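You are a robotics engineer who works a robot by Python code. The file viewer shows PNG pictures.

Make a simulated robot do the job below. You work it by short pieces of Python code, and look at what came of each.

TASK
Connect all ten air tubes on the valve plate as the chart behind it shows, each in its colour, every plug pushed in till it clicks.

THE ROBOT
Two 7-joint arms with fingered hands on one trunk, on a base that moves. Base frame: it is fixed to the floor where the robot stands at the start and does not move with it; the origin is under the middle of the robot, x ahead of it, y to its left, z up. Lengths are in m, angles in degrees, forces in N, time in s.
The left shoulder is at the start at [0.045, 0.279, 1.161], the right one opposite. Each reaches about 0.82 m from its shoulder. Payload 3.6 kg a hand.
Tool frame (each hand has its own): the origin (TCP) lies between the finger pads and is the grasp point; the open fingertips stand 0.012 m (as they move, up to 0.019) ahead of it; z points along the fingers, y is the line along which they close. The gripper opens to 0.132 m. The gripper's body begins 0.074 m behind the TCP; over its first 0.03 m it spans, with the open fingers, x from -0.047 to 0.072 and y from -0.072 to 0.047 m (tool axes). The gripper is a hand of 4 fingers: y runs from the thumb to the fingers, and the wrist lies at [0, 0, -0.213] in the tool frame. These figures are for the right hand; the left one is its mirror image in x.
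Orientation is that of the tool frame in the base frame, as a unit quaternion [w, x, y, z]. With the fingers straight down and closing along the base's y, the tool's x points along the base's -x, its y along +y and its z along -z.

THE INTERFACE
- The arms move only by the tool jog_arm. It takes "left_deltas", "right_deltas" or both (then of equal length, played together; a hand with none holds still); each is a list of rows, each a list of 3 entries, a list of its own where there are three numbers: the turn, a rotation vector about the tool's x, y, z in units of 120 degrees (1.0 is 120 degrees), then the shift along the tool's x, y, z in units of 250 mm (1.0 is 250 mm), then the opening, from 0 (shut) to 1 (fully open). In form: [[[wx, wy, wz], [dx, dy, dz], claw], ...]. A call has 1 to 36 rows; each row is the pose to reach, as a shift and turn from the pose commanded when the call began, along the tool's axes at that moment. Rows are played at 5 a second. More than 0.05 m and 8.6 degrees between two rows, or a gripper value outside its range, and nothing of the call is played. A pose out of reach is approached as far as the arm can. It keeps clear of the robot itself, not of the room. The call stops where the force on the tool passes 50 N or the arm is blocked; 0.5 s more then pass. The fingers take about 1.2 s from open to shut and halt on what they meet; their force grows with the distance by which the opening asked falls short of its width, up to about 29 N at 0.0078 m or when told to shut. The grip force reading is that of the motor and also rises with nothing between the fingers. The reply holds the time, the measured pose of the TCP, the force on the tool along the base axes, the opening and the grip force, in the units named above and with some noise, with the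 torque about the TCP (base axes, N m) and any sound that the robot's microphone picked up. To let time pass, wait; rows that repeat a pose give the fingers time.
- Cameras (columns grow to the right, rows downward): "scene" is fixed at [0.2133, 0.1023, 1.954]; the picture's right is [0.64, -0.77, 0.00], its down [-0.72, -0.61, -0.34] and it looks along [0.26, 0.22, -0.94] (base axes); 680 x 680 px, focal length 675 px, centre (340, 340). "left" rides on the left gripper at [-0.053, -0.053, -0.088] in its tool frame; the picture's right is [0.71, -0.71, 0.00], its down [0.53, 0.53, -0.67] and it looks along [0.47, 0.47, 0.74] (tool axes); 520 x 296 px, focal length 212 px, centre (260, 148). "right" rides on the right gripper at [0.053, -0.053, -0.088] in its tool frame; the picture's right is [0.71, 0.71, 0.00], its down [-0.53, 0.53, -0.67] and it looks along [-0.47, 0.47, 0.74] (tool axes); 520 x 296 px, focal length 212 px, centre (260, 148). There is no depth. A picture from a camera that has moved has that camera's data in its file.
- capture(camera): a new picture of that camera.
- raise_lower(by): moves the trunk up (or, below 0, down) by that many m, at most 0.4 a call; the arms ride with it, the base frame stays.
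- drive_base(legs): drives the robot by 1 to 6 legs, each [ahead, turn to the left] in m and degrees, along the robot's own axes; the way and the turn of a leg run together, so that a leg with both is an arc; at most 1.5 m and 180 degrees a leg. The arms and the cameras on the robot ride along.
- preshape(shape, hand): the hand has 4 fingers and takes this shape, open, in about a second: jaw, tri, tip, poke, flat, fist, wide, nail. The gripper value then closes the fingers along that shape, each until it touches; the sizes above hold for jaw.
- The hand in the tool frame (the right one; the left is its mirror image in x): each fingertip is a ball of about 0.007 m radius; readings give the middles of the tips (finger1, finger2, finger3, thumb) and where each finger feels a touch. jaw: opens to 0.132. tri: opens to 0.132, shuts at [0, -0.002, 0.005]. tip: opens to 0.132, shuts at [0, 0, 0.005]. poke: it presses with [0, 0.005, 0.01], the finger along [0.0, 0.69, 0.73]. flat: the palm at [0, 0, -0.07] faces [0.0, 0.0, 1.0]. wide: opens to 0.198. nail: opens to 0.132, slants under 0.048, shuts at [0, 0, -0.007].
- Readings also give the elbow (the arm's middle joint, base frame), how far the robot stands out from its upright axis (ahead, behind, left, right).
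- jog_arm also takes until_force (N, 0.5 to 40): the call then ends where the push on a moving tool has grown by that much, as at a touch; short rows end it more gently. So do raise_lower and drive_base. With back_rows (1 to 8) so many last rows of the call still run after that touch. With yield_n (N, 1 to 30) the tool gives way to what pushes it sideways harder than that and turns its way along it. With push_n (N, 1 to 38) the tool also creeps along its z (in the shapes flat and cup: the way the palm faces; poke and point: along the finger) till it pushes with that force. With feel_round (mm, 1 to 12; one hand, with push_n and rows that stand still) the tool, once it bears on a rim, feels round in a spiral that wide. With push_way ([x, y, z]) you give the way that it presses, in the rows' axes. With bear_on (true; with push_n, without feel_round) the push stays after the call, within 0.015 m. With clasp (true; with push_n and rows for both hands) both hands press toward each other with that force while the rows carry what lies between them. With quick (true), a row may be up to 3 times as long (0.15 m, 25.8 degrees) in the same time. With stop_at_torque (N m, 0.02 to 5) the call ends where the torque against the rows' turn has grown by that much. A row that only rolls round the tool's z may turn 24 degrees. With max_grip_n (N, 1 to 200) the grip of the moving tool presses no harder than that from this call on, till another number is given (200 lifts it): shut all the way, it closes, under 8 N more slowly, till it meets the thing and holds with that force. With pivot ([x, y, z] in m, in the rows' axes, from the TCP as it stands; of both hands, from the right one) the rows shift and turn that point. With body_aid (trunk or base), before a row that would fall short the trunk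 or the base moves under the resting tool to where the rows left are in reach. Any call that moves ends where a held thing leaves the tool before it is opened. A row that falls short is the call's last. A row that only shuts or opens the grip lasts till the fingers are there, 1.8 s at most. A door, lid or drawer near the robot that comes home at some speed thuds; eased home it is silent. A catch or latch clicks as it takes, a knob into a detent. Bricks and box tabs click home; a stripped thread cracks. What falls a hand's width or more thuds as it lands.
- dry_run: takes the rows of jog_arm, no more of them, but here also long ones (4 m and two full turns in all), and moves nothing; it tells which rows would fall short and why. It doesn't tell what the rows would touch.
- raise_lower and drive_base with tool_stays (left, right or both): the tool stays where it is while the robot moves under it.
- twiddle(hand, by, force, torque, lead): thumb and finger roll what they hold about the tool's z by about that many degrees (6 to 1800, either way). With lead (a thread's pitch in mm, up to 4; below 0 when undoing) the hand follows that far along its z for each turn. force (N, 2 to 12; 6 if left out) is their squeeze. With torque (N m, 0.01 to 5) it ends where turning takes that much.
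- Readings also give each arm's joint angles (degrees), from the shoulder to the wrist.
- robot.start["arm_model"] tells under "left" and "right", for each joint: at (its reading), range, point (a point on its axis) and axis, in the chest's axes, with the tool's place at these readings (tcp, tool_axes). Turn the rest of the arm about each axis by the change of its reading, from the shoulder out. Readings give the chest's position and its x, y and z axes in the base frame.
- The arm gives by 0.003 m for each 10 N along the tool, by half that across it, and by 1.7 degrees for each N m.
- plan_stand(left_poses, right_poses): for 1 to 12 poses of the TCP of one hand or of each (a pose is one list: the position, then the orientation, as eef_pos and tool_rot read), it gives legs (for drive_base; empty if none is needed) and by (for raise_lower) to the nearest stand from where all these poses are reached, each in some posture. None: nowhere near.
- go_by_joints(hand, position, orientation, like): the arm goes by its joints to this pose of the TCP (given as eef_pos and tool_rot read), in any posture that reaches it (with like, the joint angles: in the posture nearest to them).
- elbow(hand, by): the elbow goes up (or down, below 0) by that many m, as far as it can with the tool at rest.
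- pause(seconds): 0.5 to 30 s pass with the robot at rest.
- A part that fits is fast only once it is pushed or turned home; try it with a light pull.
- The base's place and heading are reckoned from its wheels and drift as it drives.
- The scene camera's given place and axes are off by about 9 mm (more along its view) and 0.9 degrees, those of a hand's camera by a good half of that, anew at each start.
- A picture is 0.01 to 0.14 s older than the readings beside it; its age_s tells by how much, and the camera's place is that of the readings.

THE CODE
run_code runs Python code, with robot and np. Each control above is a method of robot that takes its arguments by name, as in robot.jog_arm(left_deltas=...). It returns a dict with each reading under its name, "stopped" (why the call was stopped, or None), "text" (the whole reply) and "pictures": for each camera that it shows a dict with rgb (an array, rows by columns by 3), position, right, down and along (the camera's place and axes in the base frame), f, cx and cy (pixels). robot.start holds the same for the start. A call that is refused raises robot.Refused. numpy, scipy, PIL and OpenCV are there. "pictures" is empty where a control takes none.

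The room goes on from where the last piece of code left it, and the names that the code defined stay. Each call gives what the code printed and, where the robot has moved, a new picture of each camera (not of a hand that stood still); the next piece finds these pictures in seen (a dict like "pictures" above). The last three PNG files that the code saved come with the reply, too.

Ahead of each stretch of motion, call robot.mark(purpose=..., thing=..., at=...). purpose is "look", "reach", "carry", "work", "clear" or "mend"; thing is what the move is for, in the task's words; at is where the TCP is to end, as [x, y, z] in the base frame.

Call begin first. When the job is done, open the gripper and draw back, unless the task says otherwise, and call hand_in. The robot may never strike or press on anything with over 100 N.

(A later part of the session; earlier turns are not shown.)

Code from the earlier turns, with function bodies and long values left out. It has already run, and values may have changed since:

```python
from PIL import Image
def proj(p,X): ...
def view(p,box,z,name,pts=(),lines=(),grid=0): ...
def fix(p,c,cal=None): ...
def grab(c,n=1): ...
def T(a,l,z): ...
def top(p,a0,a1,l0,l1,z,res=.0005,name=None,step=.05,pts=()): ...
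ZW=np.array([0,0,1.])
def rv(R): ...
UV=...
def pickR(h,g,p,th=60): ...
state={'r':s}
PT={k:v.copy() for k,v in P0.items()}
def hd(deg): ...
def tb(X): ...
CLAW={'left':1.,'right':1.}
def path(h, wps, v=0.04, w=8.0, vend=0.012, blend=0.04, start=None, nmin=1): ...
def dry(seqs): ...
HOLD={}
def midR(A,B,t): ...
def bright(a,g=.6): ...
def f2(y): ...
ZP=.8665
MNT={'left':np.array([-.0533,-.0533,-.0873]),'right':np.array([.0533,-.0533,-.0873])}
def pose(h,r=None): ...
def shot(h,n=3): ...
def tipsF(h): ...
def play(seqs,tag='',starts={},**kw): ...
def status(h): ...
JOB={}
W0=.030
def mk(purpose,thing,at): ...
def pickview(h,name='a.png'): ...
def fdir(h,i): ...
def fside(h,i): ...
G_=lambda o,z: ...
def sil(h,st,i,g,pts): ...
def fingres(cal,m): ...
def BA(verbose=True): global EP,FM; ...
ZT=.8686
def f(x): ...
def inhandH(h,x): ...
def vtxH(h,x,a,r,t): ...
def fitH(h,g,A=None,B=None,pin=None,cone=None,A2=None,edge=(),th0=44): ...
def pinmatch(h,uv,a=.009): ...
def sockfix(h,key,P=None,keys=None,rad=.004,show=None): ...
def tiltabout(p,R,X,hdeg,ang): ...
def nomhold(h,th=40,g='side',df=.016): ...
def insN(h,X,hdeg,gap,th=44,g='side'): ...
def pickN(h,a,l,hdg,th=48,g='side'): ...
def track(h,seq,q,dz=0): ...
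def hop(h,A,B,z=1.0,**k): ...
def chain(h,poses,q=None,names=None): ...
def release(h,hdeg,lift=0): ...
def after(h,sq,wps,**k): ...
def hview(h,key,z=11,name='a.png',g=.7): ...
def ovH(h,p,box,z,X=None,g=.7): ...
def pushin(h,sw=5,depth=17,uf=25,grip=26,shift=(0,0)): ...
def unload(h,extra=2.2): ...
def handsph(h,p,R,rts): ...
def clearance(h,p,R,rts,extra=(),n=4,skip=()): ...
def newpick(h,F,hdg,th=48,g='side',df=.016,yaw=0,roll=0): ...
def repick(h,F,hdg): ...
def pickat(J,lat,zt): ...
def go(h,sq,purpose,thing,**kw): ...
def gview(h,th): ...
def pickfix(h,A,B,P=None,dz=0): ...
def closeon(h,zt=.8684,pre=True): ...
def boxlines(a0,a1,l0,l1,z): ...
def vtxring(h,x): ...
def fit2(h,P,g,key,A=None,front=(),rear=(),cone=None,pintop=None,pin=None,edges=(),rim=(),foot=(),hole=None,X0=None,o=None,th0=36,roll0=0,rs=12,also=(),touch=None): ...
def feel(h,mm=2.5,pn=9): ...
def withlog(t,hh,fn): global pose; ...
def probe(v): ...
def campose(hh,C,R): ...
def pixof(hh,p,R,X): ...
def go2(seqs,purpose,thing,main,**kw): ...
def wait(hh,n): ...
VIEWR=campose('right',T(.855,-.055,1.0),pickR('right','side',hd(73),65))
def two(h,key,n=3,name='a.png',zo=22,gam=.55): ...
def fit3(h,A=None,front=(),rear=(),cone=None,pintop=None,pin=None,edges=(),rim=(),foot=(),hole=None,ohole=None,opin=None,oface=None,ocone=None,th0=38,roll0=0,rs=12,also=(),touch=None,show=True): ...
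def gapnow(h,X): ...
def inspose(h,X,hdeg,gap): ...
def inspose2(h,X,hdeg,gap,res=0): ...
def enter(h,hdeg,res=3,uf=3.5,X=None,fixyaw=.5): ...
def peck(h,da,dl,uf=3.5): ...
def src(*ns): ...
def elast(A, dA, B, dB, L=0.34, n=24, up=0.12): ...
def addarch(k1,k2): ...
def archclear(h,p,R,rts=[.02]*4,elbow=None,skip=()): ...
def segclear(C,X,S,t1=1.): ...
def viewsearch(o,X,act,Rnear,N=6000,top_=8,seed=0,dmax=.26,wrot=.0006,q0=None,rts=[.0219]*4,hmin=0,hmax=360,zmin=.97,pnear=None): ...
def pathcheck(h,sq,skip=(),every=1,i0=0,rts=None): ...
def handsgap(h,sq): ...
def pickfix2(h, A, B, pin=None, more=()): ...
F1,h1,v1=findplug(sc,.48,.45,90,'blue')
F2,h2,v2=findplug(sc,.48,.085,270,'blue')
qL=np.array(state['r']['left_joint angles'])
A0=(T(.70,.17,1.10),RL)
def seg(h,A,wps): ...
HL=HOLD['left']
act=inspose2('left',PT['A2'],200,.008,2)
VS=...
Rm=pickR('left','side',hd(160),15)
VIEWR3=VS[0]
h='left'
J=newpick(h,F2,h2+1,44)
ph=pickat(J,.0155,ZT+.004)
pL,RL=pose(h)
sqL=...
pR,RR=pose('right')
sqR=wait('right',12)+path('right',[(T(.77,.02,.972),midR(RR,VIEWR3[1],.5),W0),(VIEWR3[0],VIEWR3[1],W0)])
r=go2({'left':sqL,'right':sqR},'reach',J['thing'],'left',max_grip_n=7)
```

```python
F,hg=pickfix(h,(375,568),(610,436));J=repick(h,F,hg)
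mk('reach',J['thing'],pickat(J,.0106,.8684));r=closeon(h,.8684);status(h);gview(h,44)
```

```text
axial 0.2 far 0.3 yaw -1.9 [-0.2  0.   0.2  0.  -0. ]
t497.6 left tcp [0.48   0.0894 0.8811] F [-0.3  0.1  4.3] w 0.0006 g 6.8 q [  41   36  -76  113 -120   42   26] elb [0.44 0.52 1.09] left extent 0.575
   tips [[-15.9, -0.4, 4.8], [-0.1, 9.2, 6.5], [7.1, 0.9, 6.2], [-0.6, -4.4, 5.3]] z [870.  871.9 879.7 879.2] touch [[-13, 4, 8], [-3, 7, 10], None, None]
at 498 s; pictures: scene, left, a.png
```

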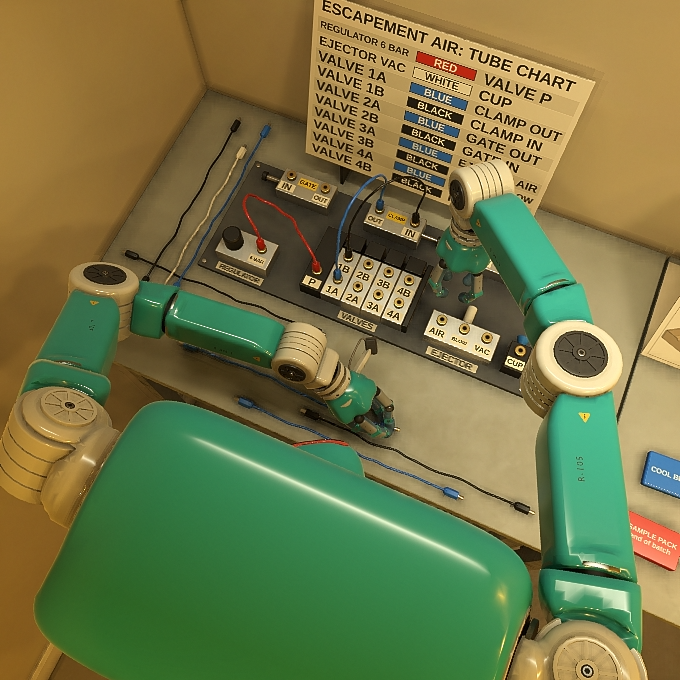

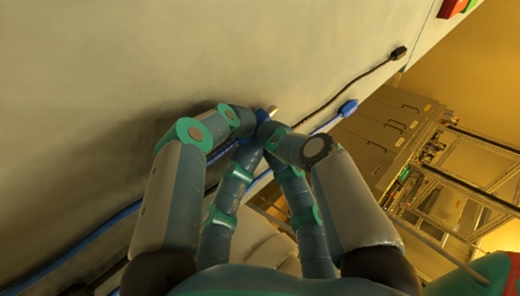

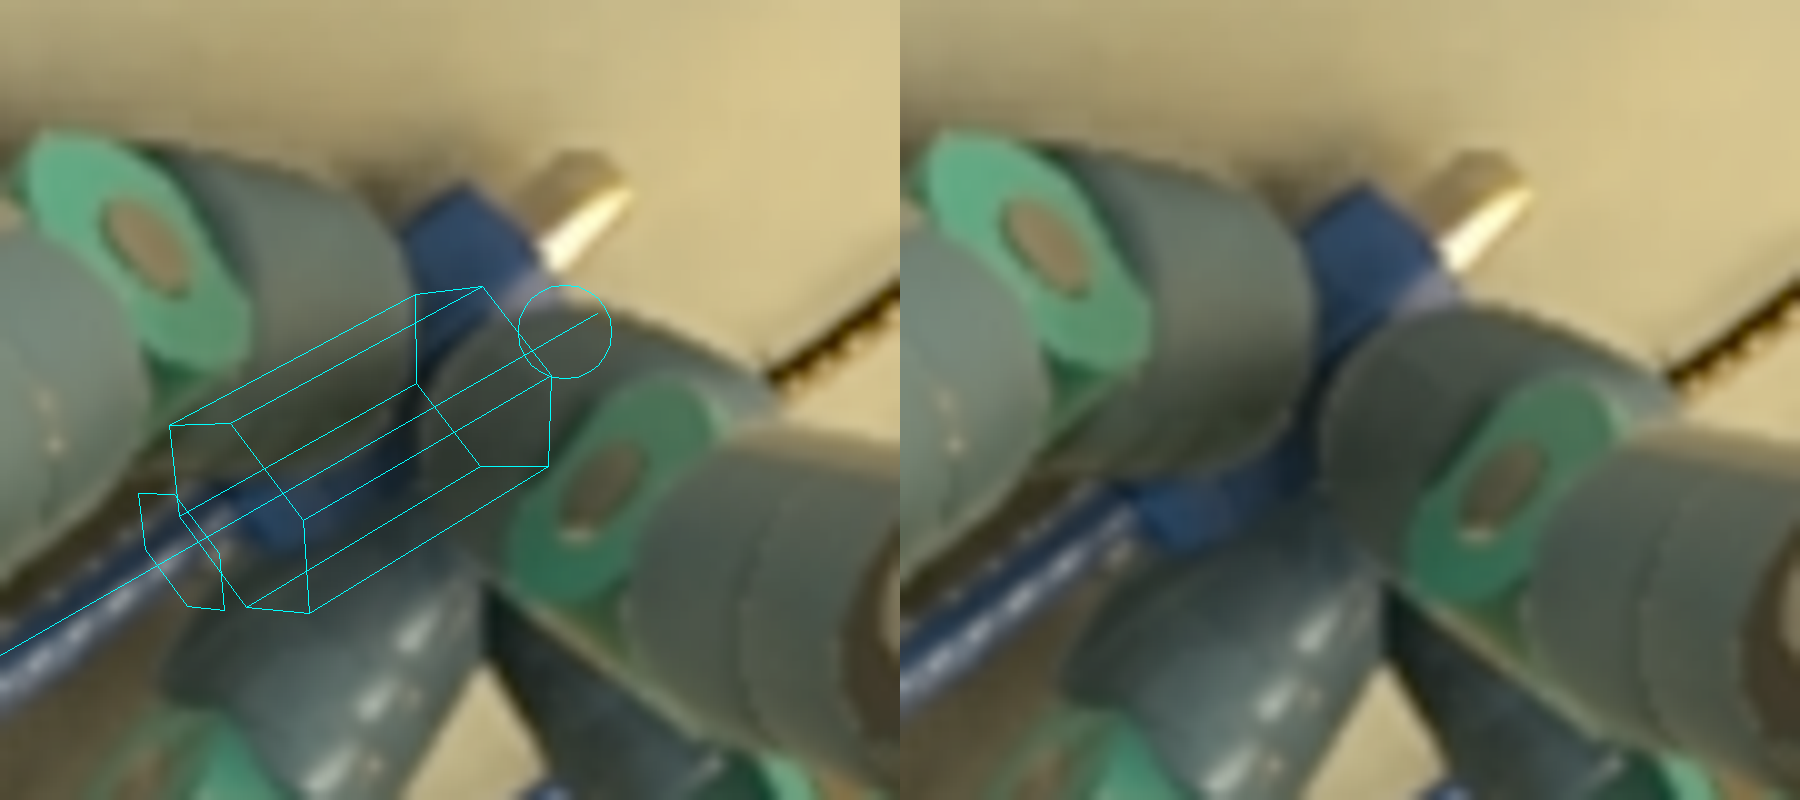

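```python
sc=fix(grab('scene',3),'scene');Pr=fix(shot('right',2),'right');Pl=fix(shot('left',2),'left')
a=top(sc,.42,.54,.02,.17,.870,res=.0002,step=.02);u=proj(Pr,T(.48,.09,.87)).astype(int);b=view(dict(rgb=bright(np.asarray(Pr['rgb']),.8)),(int(u[0])-40,int(u[1])-25,int(u[0])+35,int(u[1])+35),10,None)
Image.fromarray(np.hstack([a[:600],b[:600]])).save('a.png');view(dict(rgb=bright(np.asarray(Pl['rgb']),.6)),(150,70,350,250),6,'b.png')
p0,R0=pose(h);print([(n_,tb(x).round(4)) for n_,x,r_ in handsph(h,p0,R0,[.0159,.0092,.007,.004]) if n_ in('f1.0.0','f2.0.0','f1.1.0','f2.1.0','f2.2.0')]);print(tb(R0@np.cross(ZW,UV[h,'side'])).round(3),tb(J['R']@np.cross(ZW,UV[h,'side'])).round(3),tb(pickat(J,.0106,.8684)))
```

```text
[('f1.0.0', array([0.4917, 0.0931, 0.87  ])), ('f1.1.0', array([0.5038, 0.109 , 0.8725])), ('f2.0.0', array([0.4737, 0.0916, 0.8733])), ('f2.1.0', array([0.4642, 0.111 , 0.8759])), ('f2.2.0', array([0.4564, 0.1341, 0.8842]))]
[-0.995  0.102  0.001] [-0.995  0.104 -0.   ] [0.4803 0.0883 0.8794]
at 498 s; pictures: a.png, b.png
```

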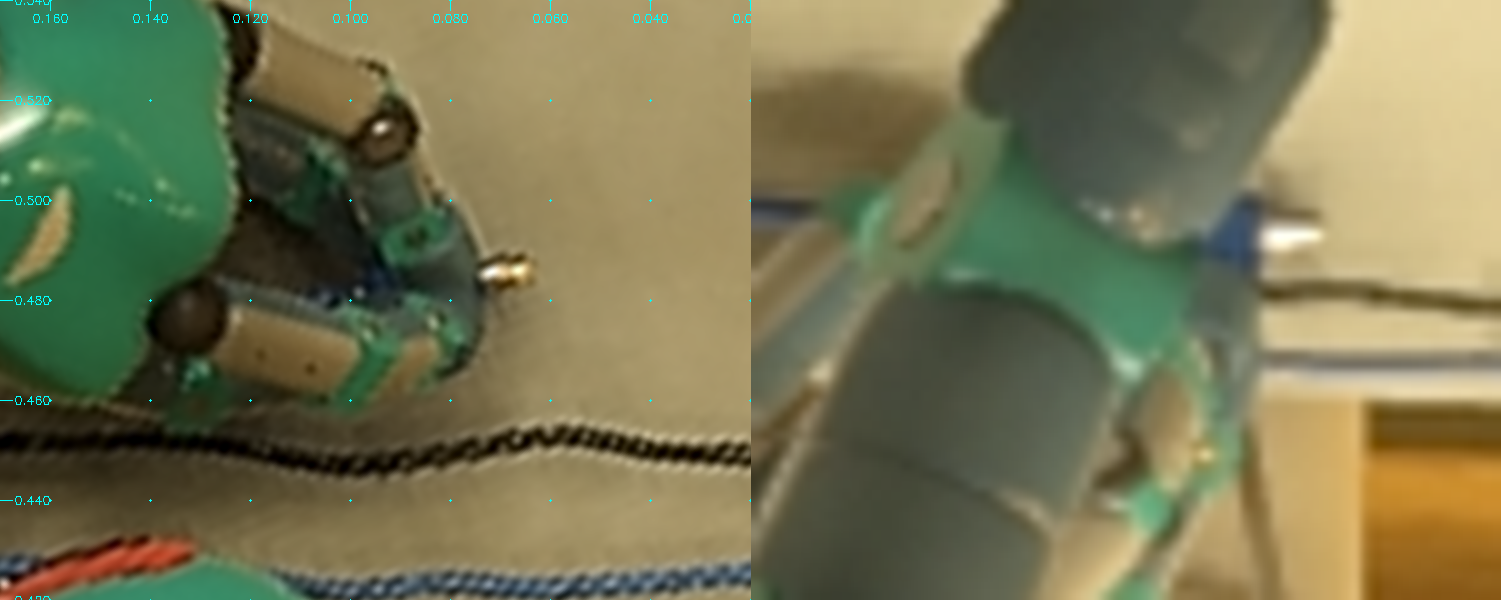

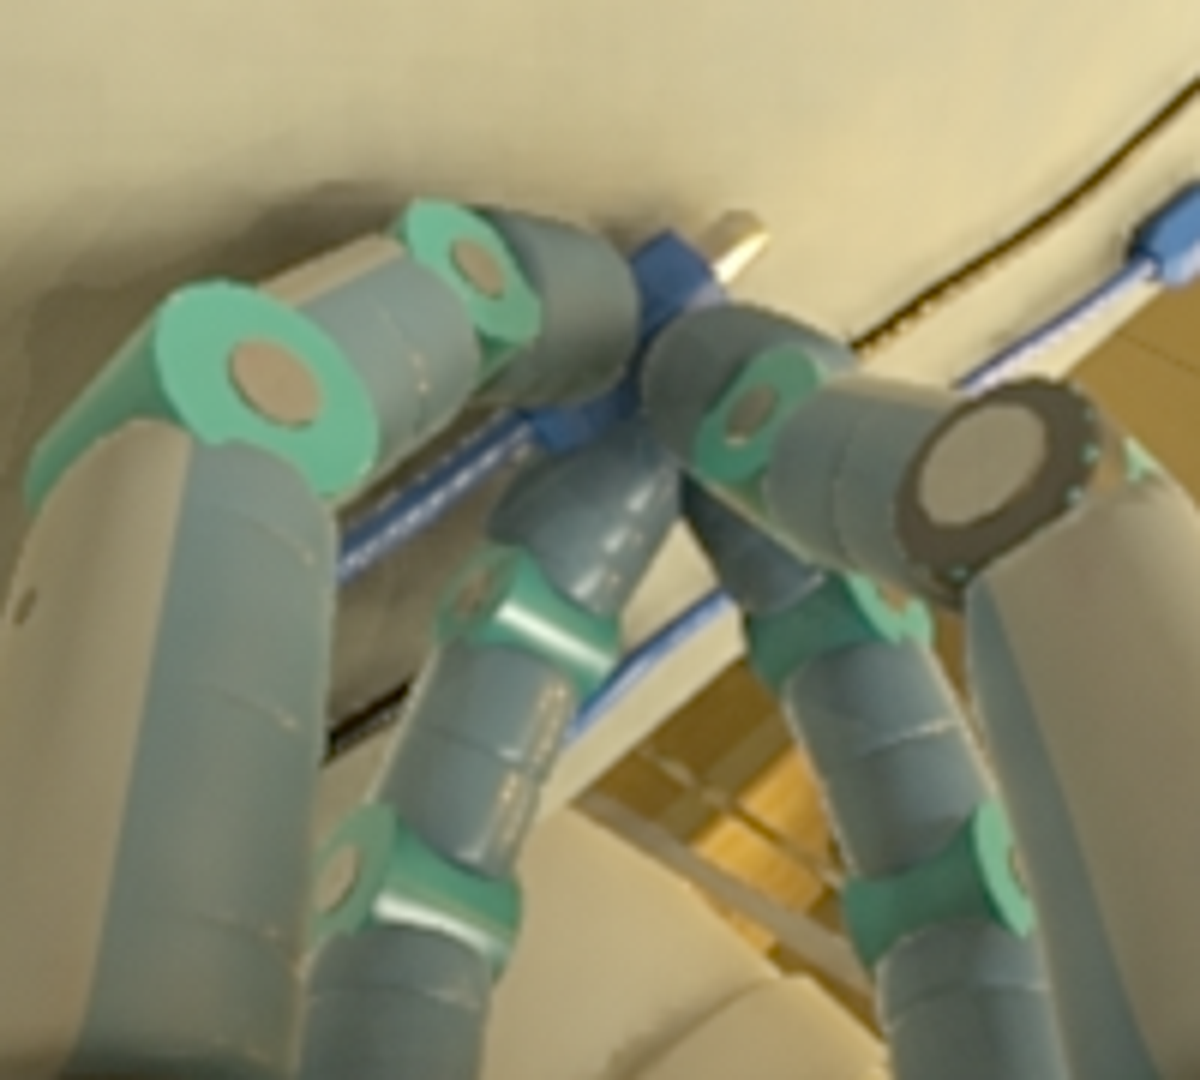

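```python
J=JOB[h];p0,R0=pose(h);ph=pickat(J,.0155,ZT+.004)+T(.002,0,0);mk('mend','blue tube plug for VALVE 2A',ph)
r=play({h:[(p0+[0,0,.002],R0,.016),(p0*.5+ph*.5+[0,0,.002],R0,.026),(ph,J['R'],W0),(ph,J['R'],W0)]},max_grip_n=7);status(h);pickview(h)
```

```text
t498.9 left tcp [0.4824 0.0883 0.8865] F [-1.3 -0.5  0.8] w 0.0307 g 0.0 q [  42   36  -76  113 -119   42   26] elb [0.44 0.51 1.09] left extent 0.574
   tips [[-21.7, -0.6, 4.6], [-0.2, 23.0, 4.9], [21.0, 0.0, 4.7], [0.1, -21.2, 5.1]] z [872.8 871.6 893.5 893.3] touch []
at 499 s; pictures: scene, left, a.png
```

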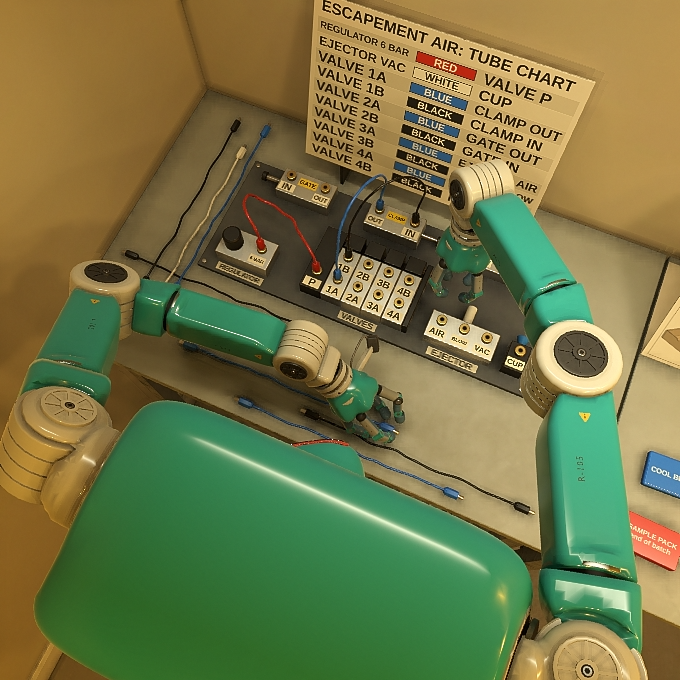

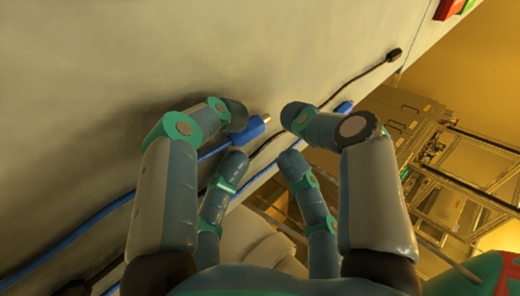

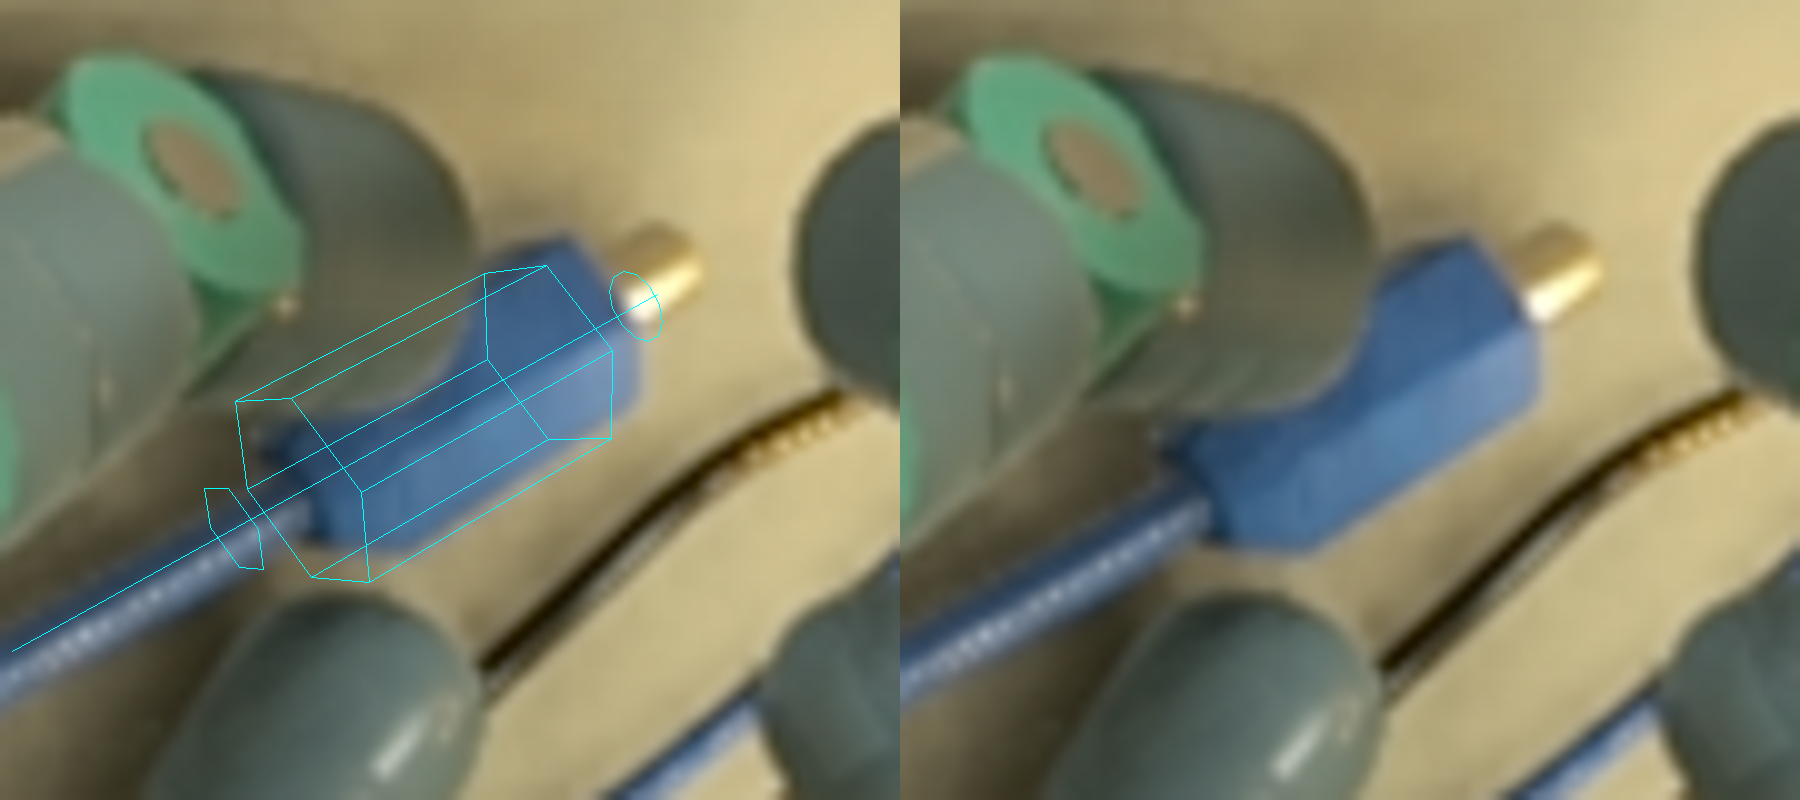

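```python
F,hg=pickfix(h,(412,550),(640,398));J=repick(h,F,hg)
mk('mend',J['thing'],pickat(J,.0155,.868))
r=play({h:[(pickat(J,.0155,z),J['R'],W0) for z in(.8715,.8703,.8691,.8679,.8667,.8655)]},until_force=1.8,max_grip_n=7);status(h)
p0,R0=pose(h);print('nominal tip z',(p0+R0@(-.0155*UV[h,'side']+[0,0,.005]))[2].round(4));pickview(h)
```

```text
axial 2.5 far -1.8 yaw 3.7 [-0.1  0.   0.2 -0.   0.1]
  >> stopped in row 6 (left hand): the force on the tool changed by as much as was asked; the commanded pose now lies on the row's line, as far along as the tool got
t500.7 left tcp [0.4806 0.0865 0.8811] F [-0.1  0.1  1.7] w 0.03 g 0.0 q [  40   36  -76  114 -125   43   32] elb [0.43 0.52 1.08] left extent 0.574
   tips [[-21.1, -0.1, 4.5], [-0.5, 21.2, 5.0], [21.7, 0.2, 5.4], [0.1, -21.2, 5.1]] z [867.6 866.8 887.6 887.8] touch [[-26, 4, 9], [-4, 26, 9], None, None]
nominal tip z 0.8667
at 501 s; pictures: scene, left, a.png
```

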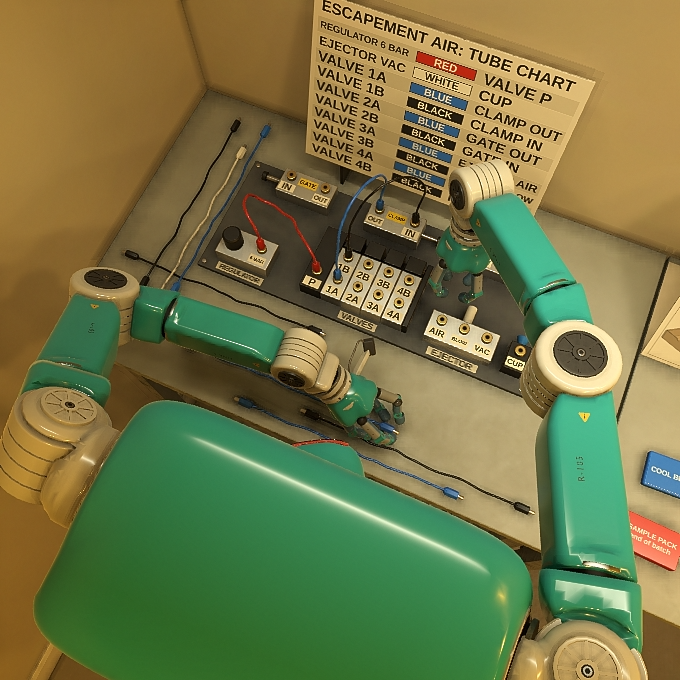

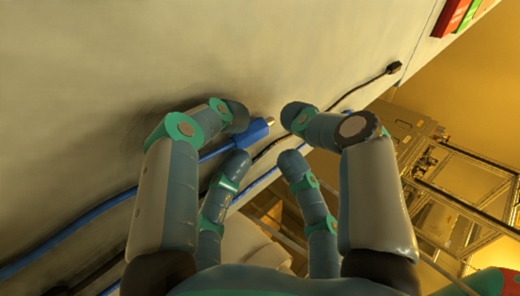

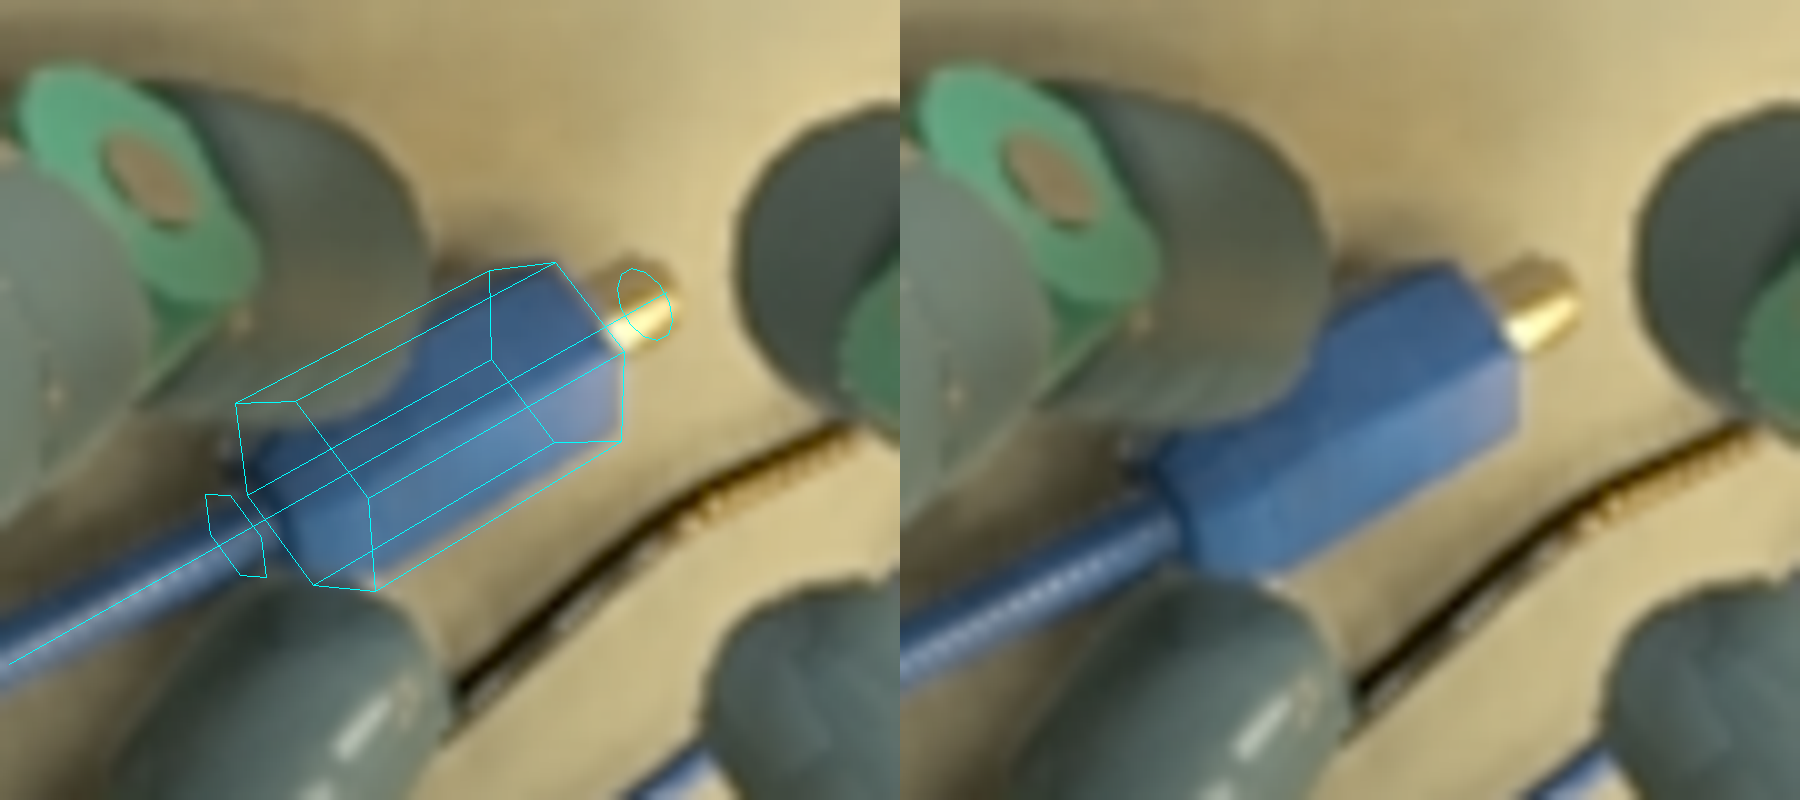

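```python
def closeon2(h,zt=.8679):
    J=JOB[h];R=J['R'];p0,R0=pose(h);q=[]
    if np.degrees(np.linalg.norm(rv(R0.T@R)))>4:q=[((p0+pickat(J,.0155,zt+.001))/2,midR(R0,R,.5),W0)]
    q+=[(pickat(J,.0155,zt+.0002),R,W0)]
    q+=[(pickat(J,min(.0155,(w/2+.007)*.7071+.0006),zt),R,w) for w in(.026,.022,.0185,.015,.012)]
    q+=[(q[-1][0],R,0)]*2
    return play({h:q},max_grip_n=7)
F,hg=pickfix(h,(383,580),(620,428),dz=-.0003);F[2]=ZP;J=repick(h,F,hg);mk('mend',J['thing'],pickat(J,.0106,.868))
r=closeon2(h,.8679);status(h);gview(h,44)
```

```text
axial 0.2 far -0.7 yaw 1.7 [-0.1  0.   0.1  0.   0. ]
t518.0 left tcp [0.4816 0.0854 0.88  ] F [-0.4  0.1  3.2] w 0.021 g 6.8 q [  38   35  -75  114 -128   43   34] elb [0.43 0.52 1.07] left extent 0.574
   tips [[-13.7, -0.4, 3.2], [-0.3, 14.4, 3.4], [7.6, 0.3, 1.8], [0.8, -10.9, 1.9]] z [871.1 870.3 882.2 884.4] touch [[-11, 4, 8], [-3, 11, 8], None, None]
at 519 s; pictures: scene, left, a.png
```

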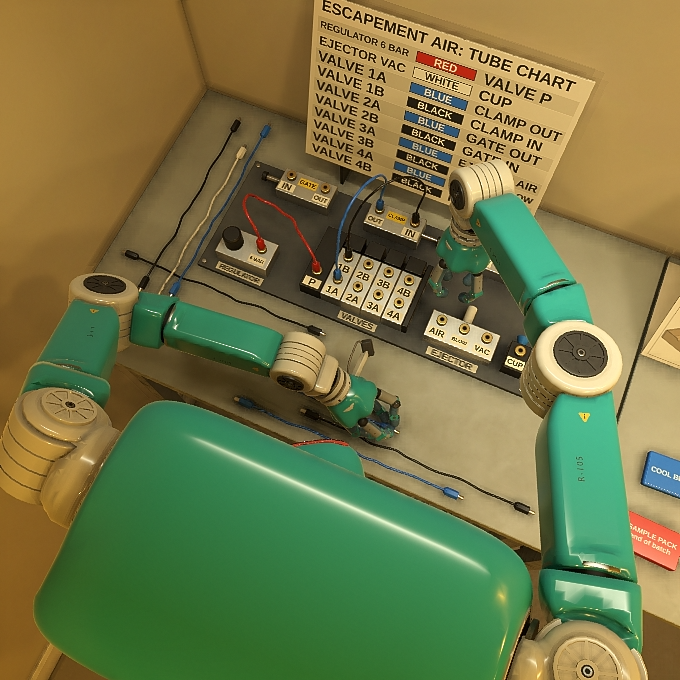

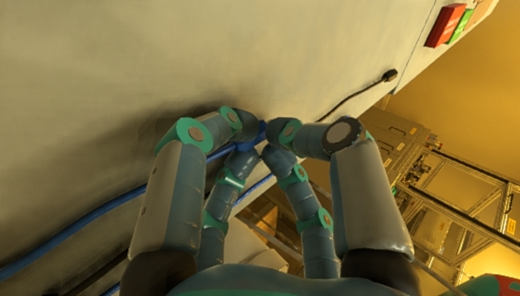

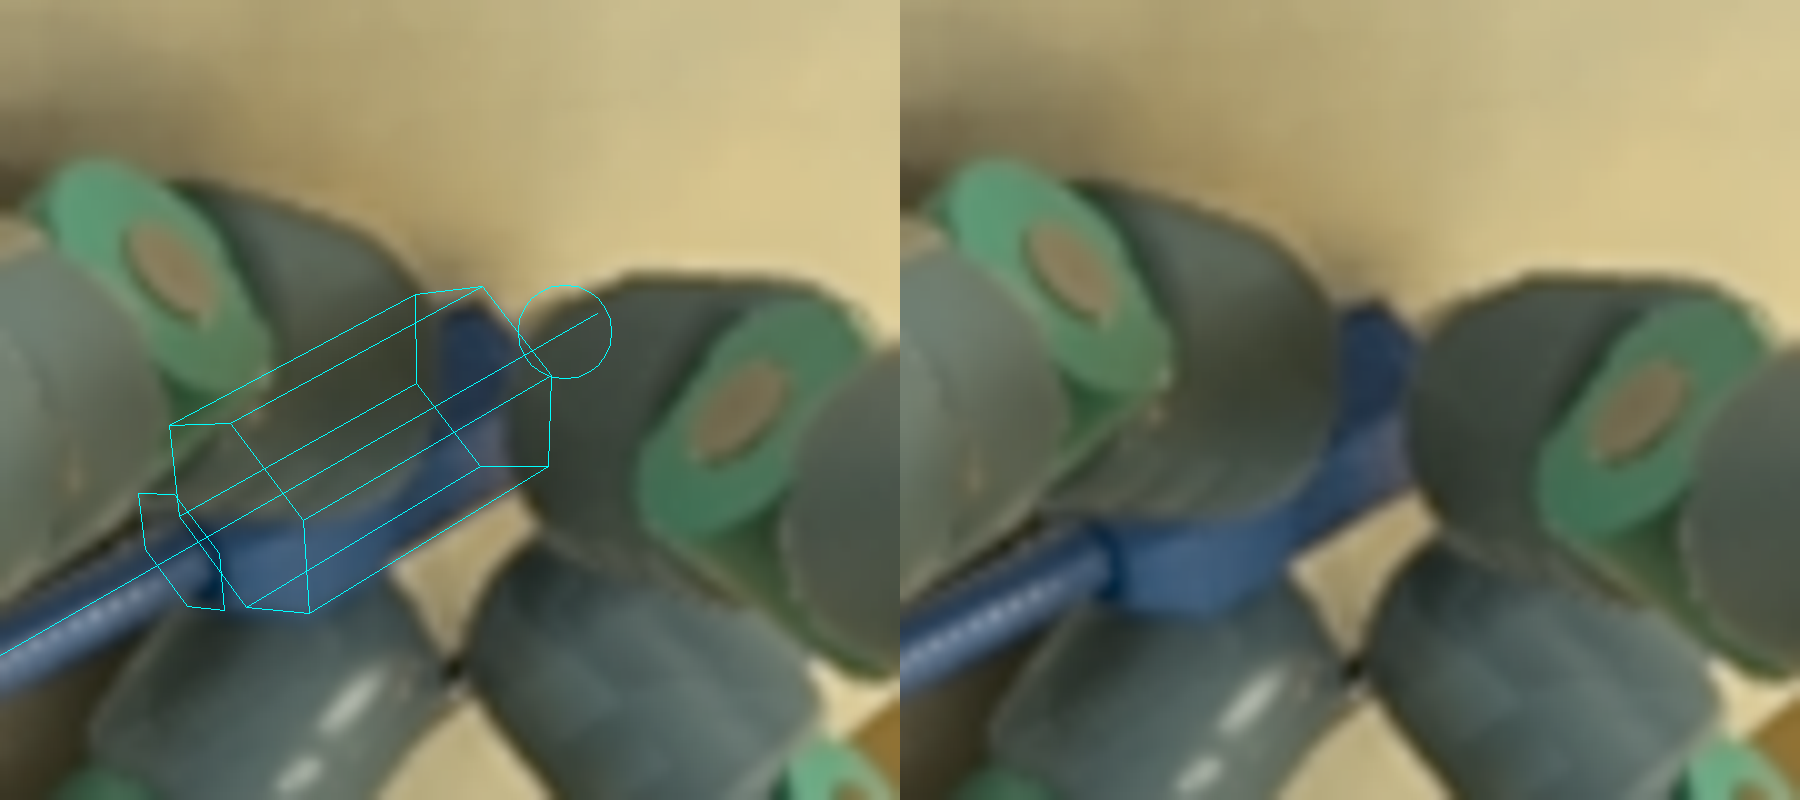

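```python
HOLD[h]=nomhold(h,39);HOLD[h]['x'][4]=0;JOB[h]['thing']='blue tube plug into VALVE 2A';p0,R0=pose(h);ph,Rh=inspose2(h,PT['A2'],201,.008,3)
sq=path(h,[(p0+T(.004,0,.035),R0,0),(T(.53,.12,.965),midR(R0,Rh,.35),0),(T(.60,.18,.985),midR(R0,Rh,.8),0),(T(.655,.212,.968),Rh,0),(ph+[0,0,.014],Rh,0),(ph,Rh,0)]);pathcheck(h,sq,i0=2)
if handsgap(h,sq)>.015:
    r=go(h,sq,'carry',JOB[h]['thing'],max_grip_n=9)
    if r:two(h,'A2')
```

```text
left 18 rows; err 0.0000 margin 11 elbow l 0.43..0.52 [(14, 'A1-CO', 'f2.1.0', 17), (18.4, 'A2', 'f4.0.0', 17), (18.6, 'A1', 'f2.0.0', 17), (22.9, 'A3', 'f4.0.8', 17), (46, 'REG-P', 'f2.2.0', 17), (51, 'B1-CI', 'f2.0.5', 17)]
other hand 0.035
rows 18 err 0.0 margins [ 96.  49.  49.  23.  12.  13. 134.] elbow l 0.426 0.518
t525.7 left tcp [0.6694 0.2174 0.9356] F [ 0.2 -0.5 -0.8] w 0.0209 g 8.8 q [  83   24 -109  106 -145   89    2] elb [0.55 0.4  1.25] left extent 0.464
   tips [[-13.9, 0.1, 3.5], [0.1, 13.0, 3.2], [5.8, -0.6, -0.7], [-0.4, -9.7, 1.7]] z [940.6 940.2 932.7 929.6] touch [[-12, 4, 8], [-4, 12, 8], None, None]
at 528 s; pictures: scene, left, a.png
```

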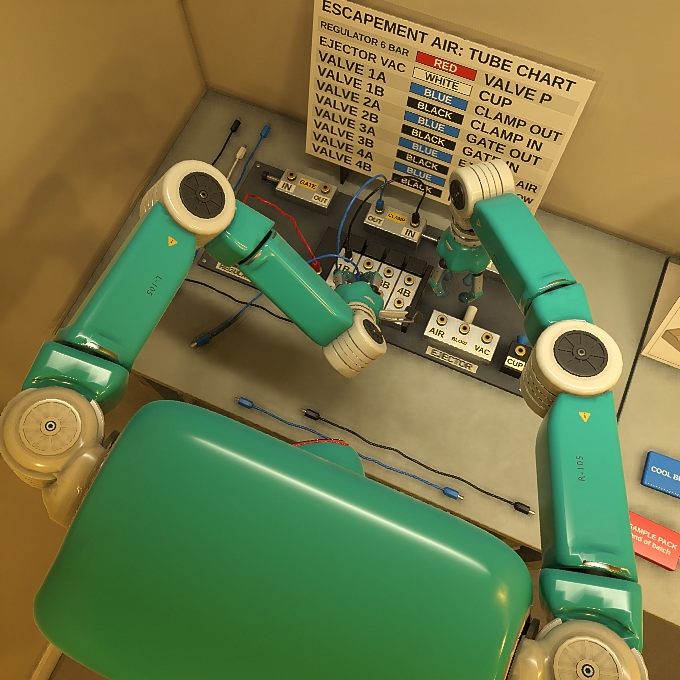

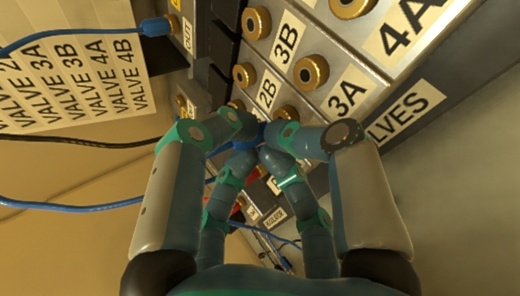

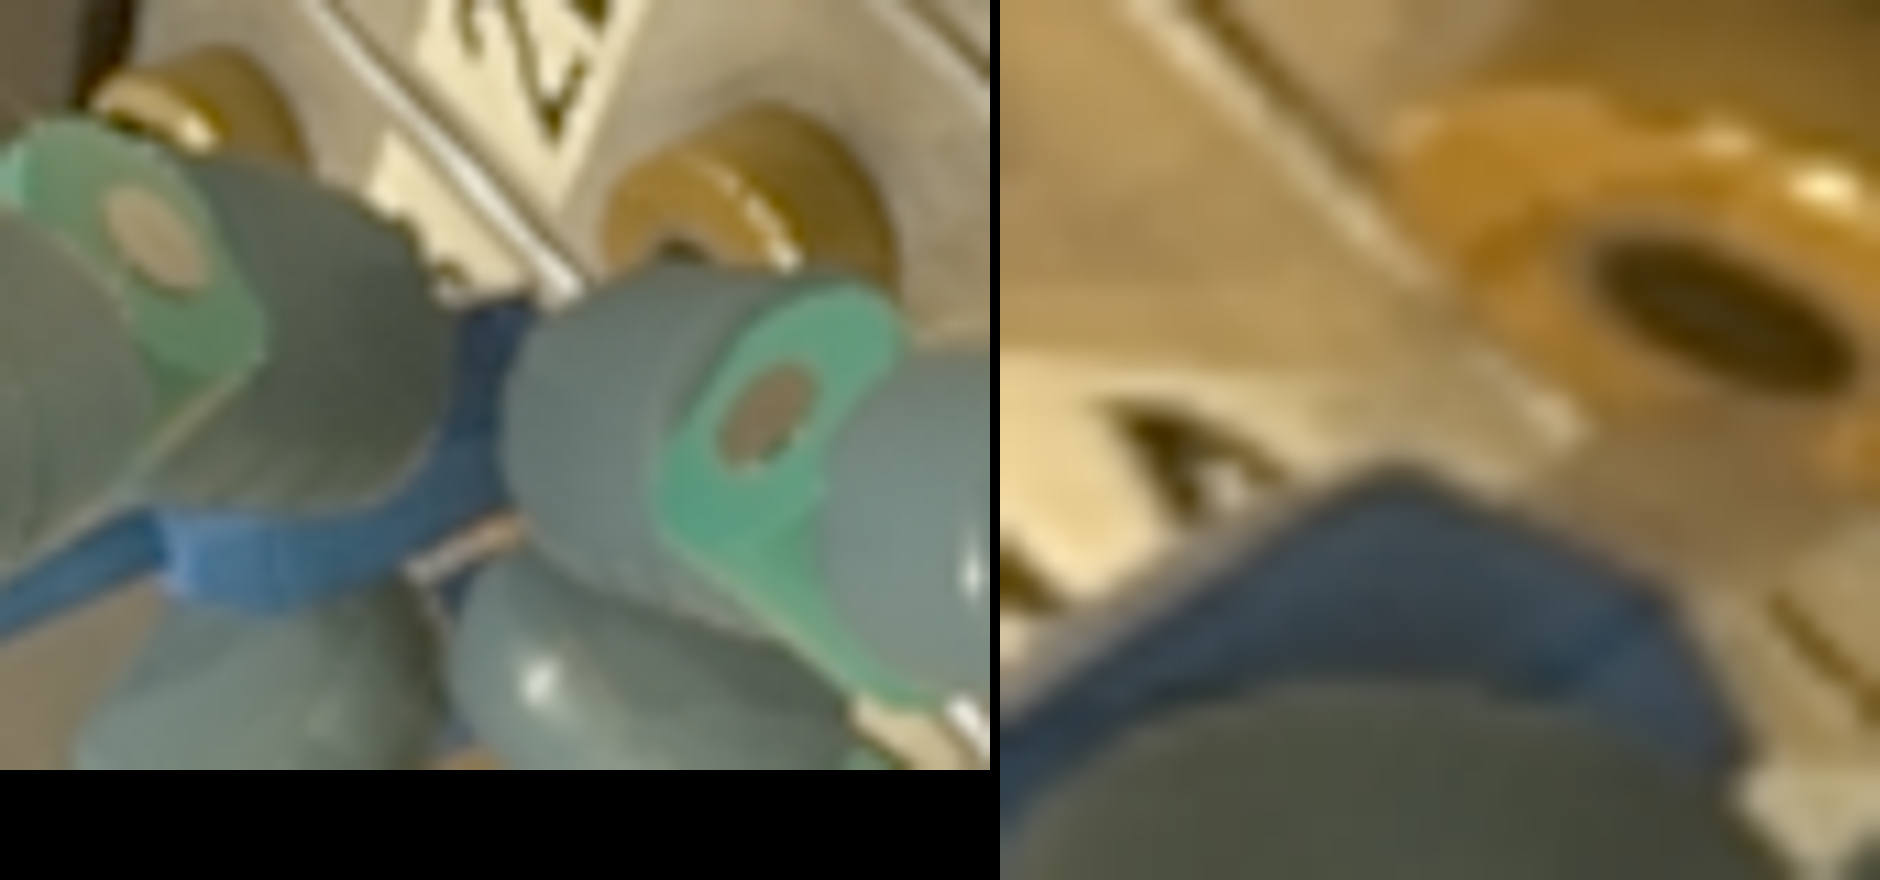

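```python
X=fit3(h,A=(285,610),front=[(180,(527,295))],edges=[(60,(400,563)),(60,(490,520))],rim=[(605,230),(680,150),(745,190),(800,265)],foot=[(770,103),(850,150),(897,260)],ohole=(725,315),opin=(702,497),over=[(400,455),(668,595),(752,765)],th0=38,also=('A3','B2'))
```

```text
theta 31.9 u 1.7 z 16.7 w 0.0 (tips -0.2) roll -0.6 yaw -1.3 | pinch 16.5 behind the face, 5.4 over the axis socket [-1.  -0.8  2.6] rms 0.71 max 1.5
pin tip - hole (mm) [-1.7 -1.7  3.5] tilt 10.3 top leans [0.16 0.08]
at 528 s; pictures: a.png
```

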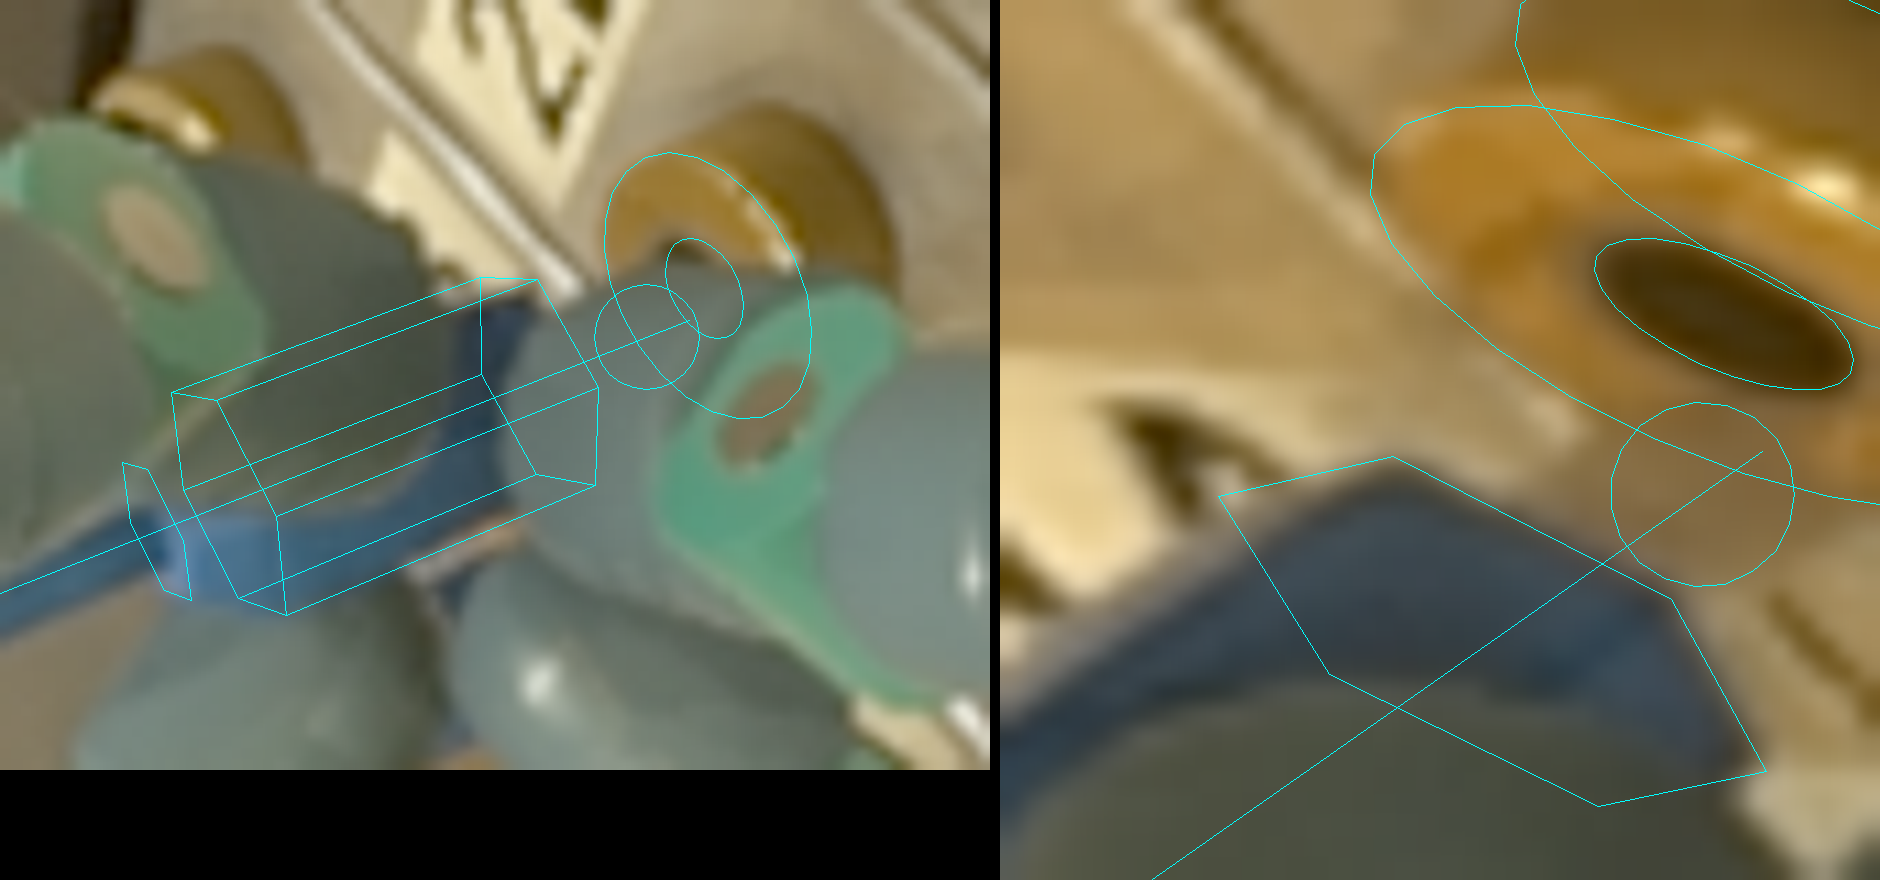

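```python
v=enter(h,201,res=8);two(h,'A2',n=2)
```

```text
>> stopped in row 7 (left hand): the force on the tool changed by as much as was asked; the commanded pose now lies on the row's line, as far along as the tool got
t530.1 left tcp [0.6717 0.2192 0.9273] F [-0.5 -0.8 -0.8] w 0.0209 g 9.0 q [  82   22 -110  105 -147   90    2] elb [0.55 0.39 1.24] left extent 0.458
   tips [[-13.9, 0.1, 3.5], [0.1, 13.0, 3.2], [5.8, -0.6, -0.7], [-0.4, -9.7, 1.7]] z [932.6 932.4 924.3 921.1] touch [[-11, 4, 8], [-4, 10, 8], None, None]
pin tip - hole (mm) [ 1.4  0.5 -4.3] tilt 7.8 top leans [0.12 0.06]
at 532 s; pictures: scene, left, a.png
```

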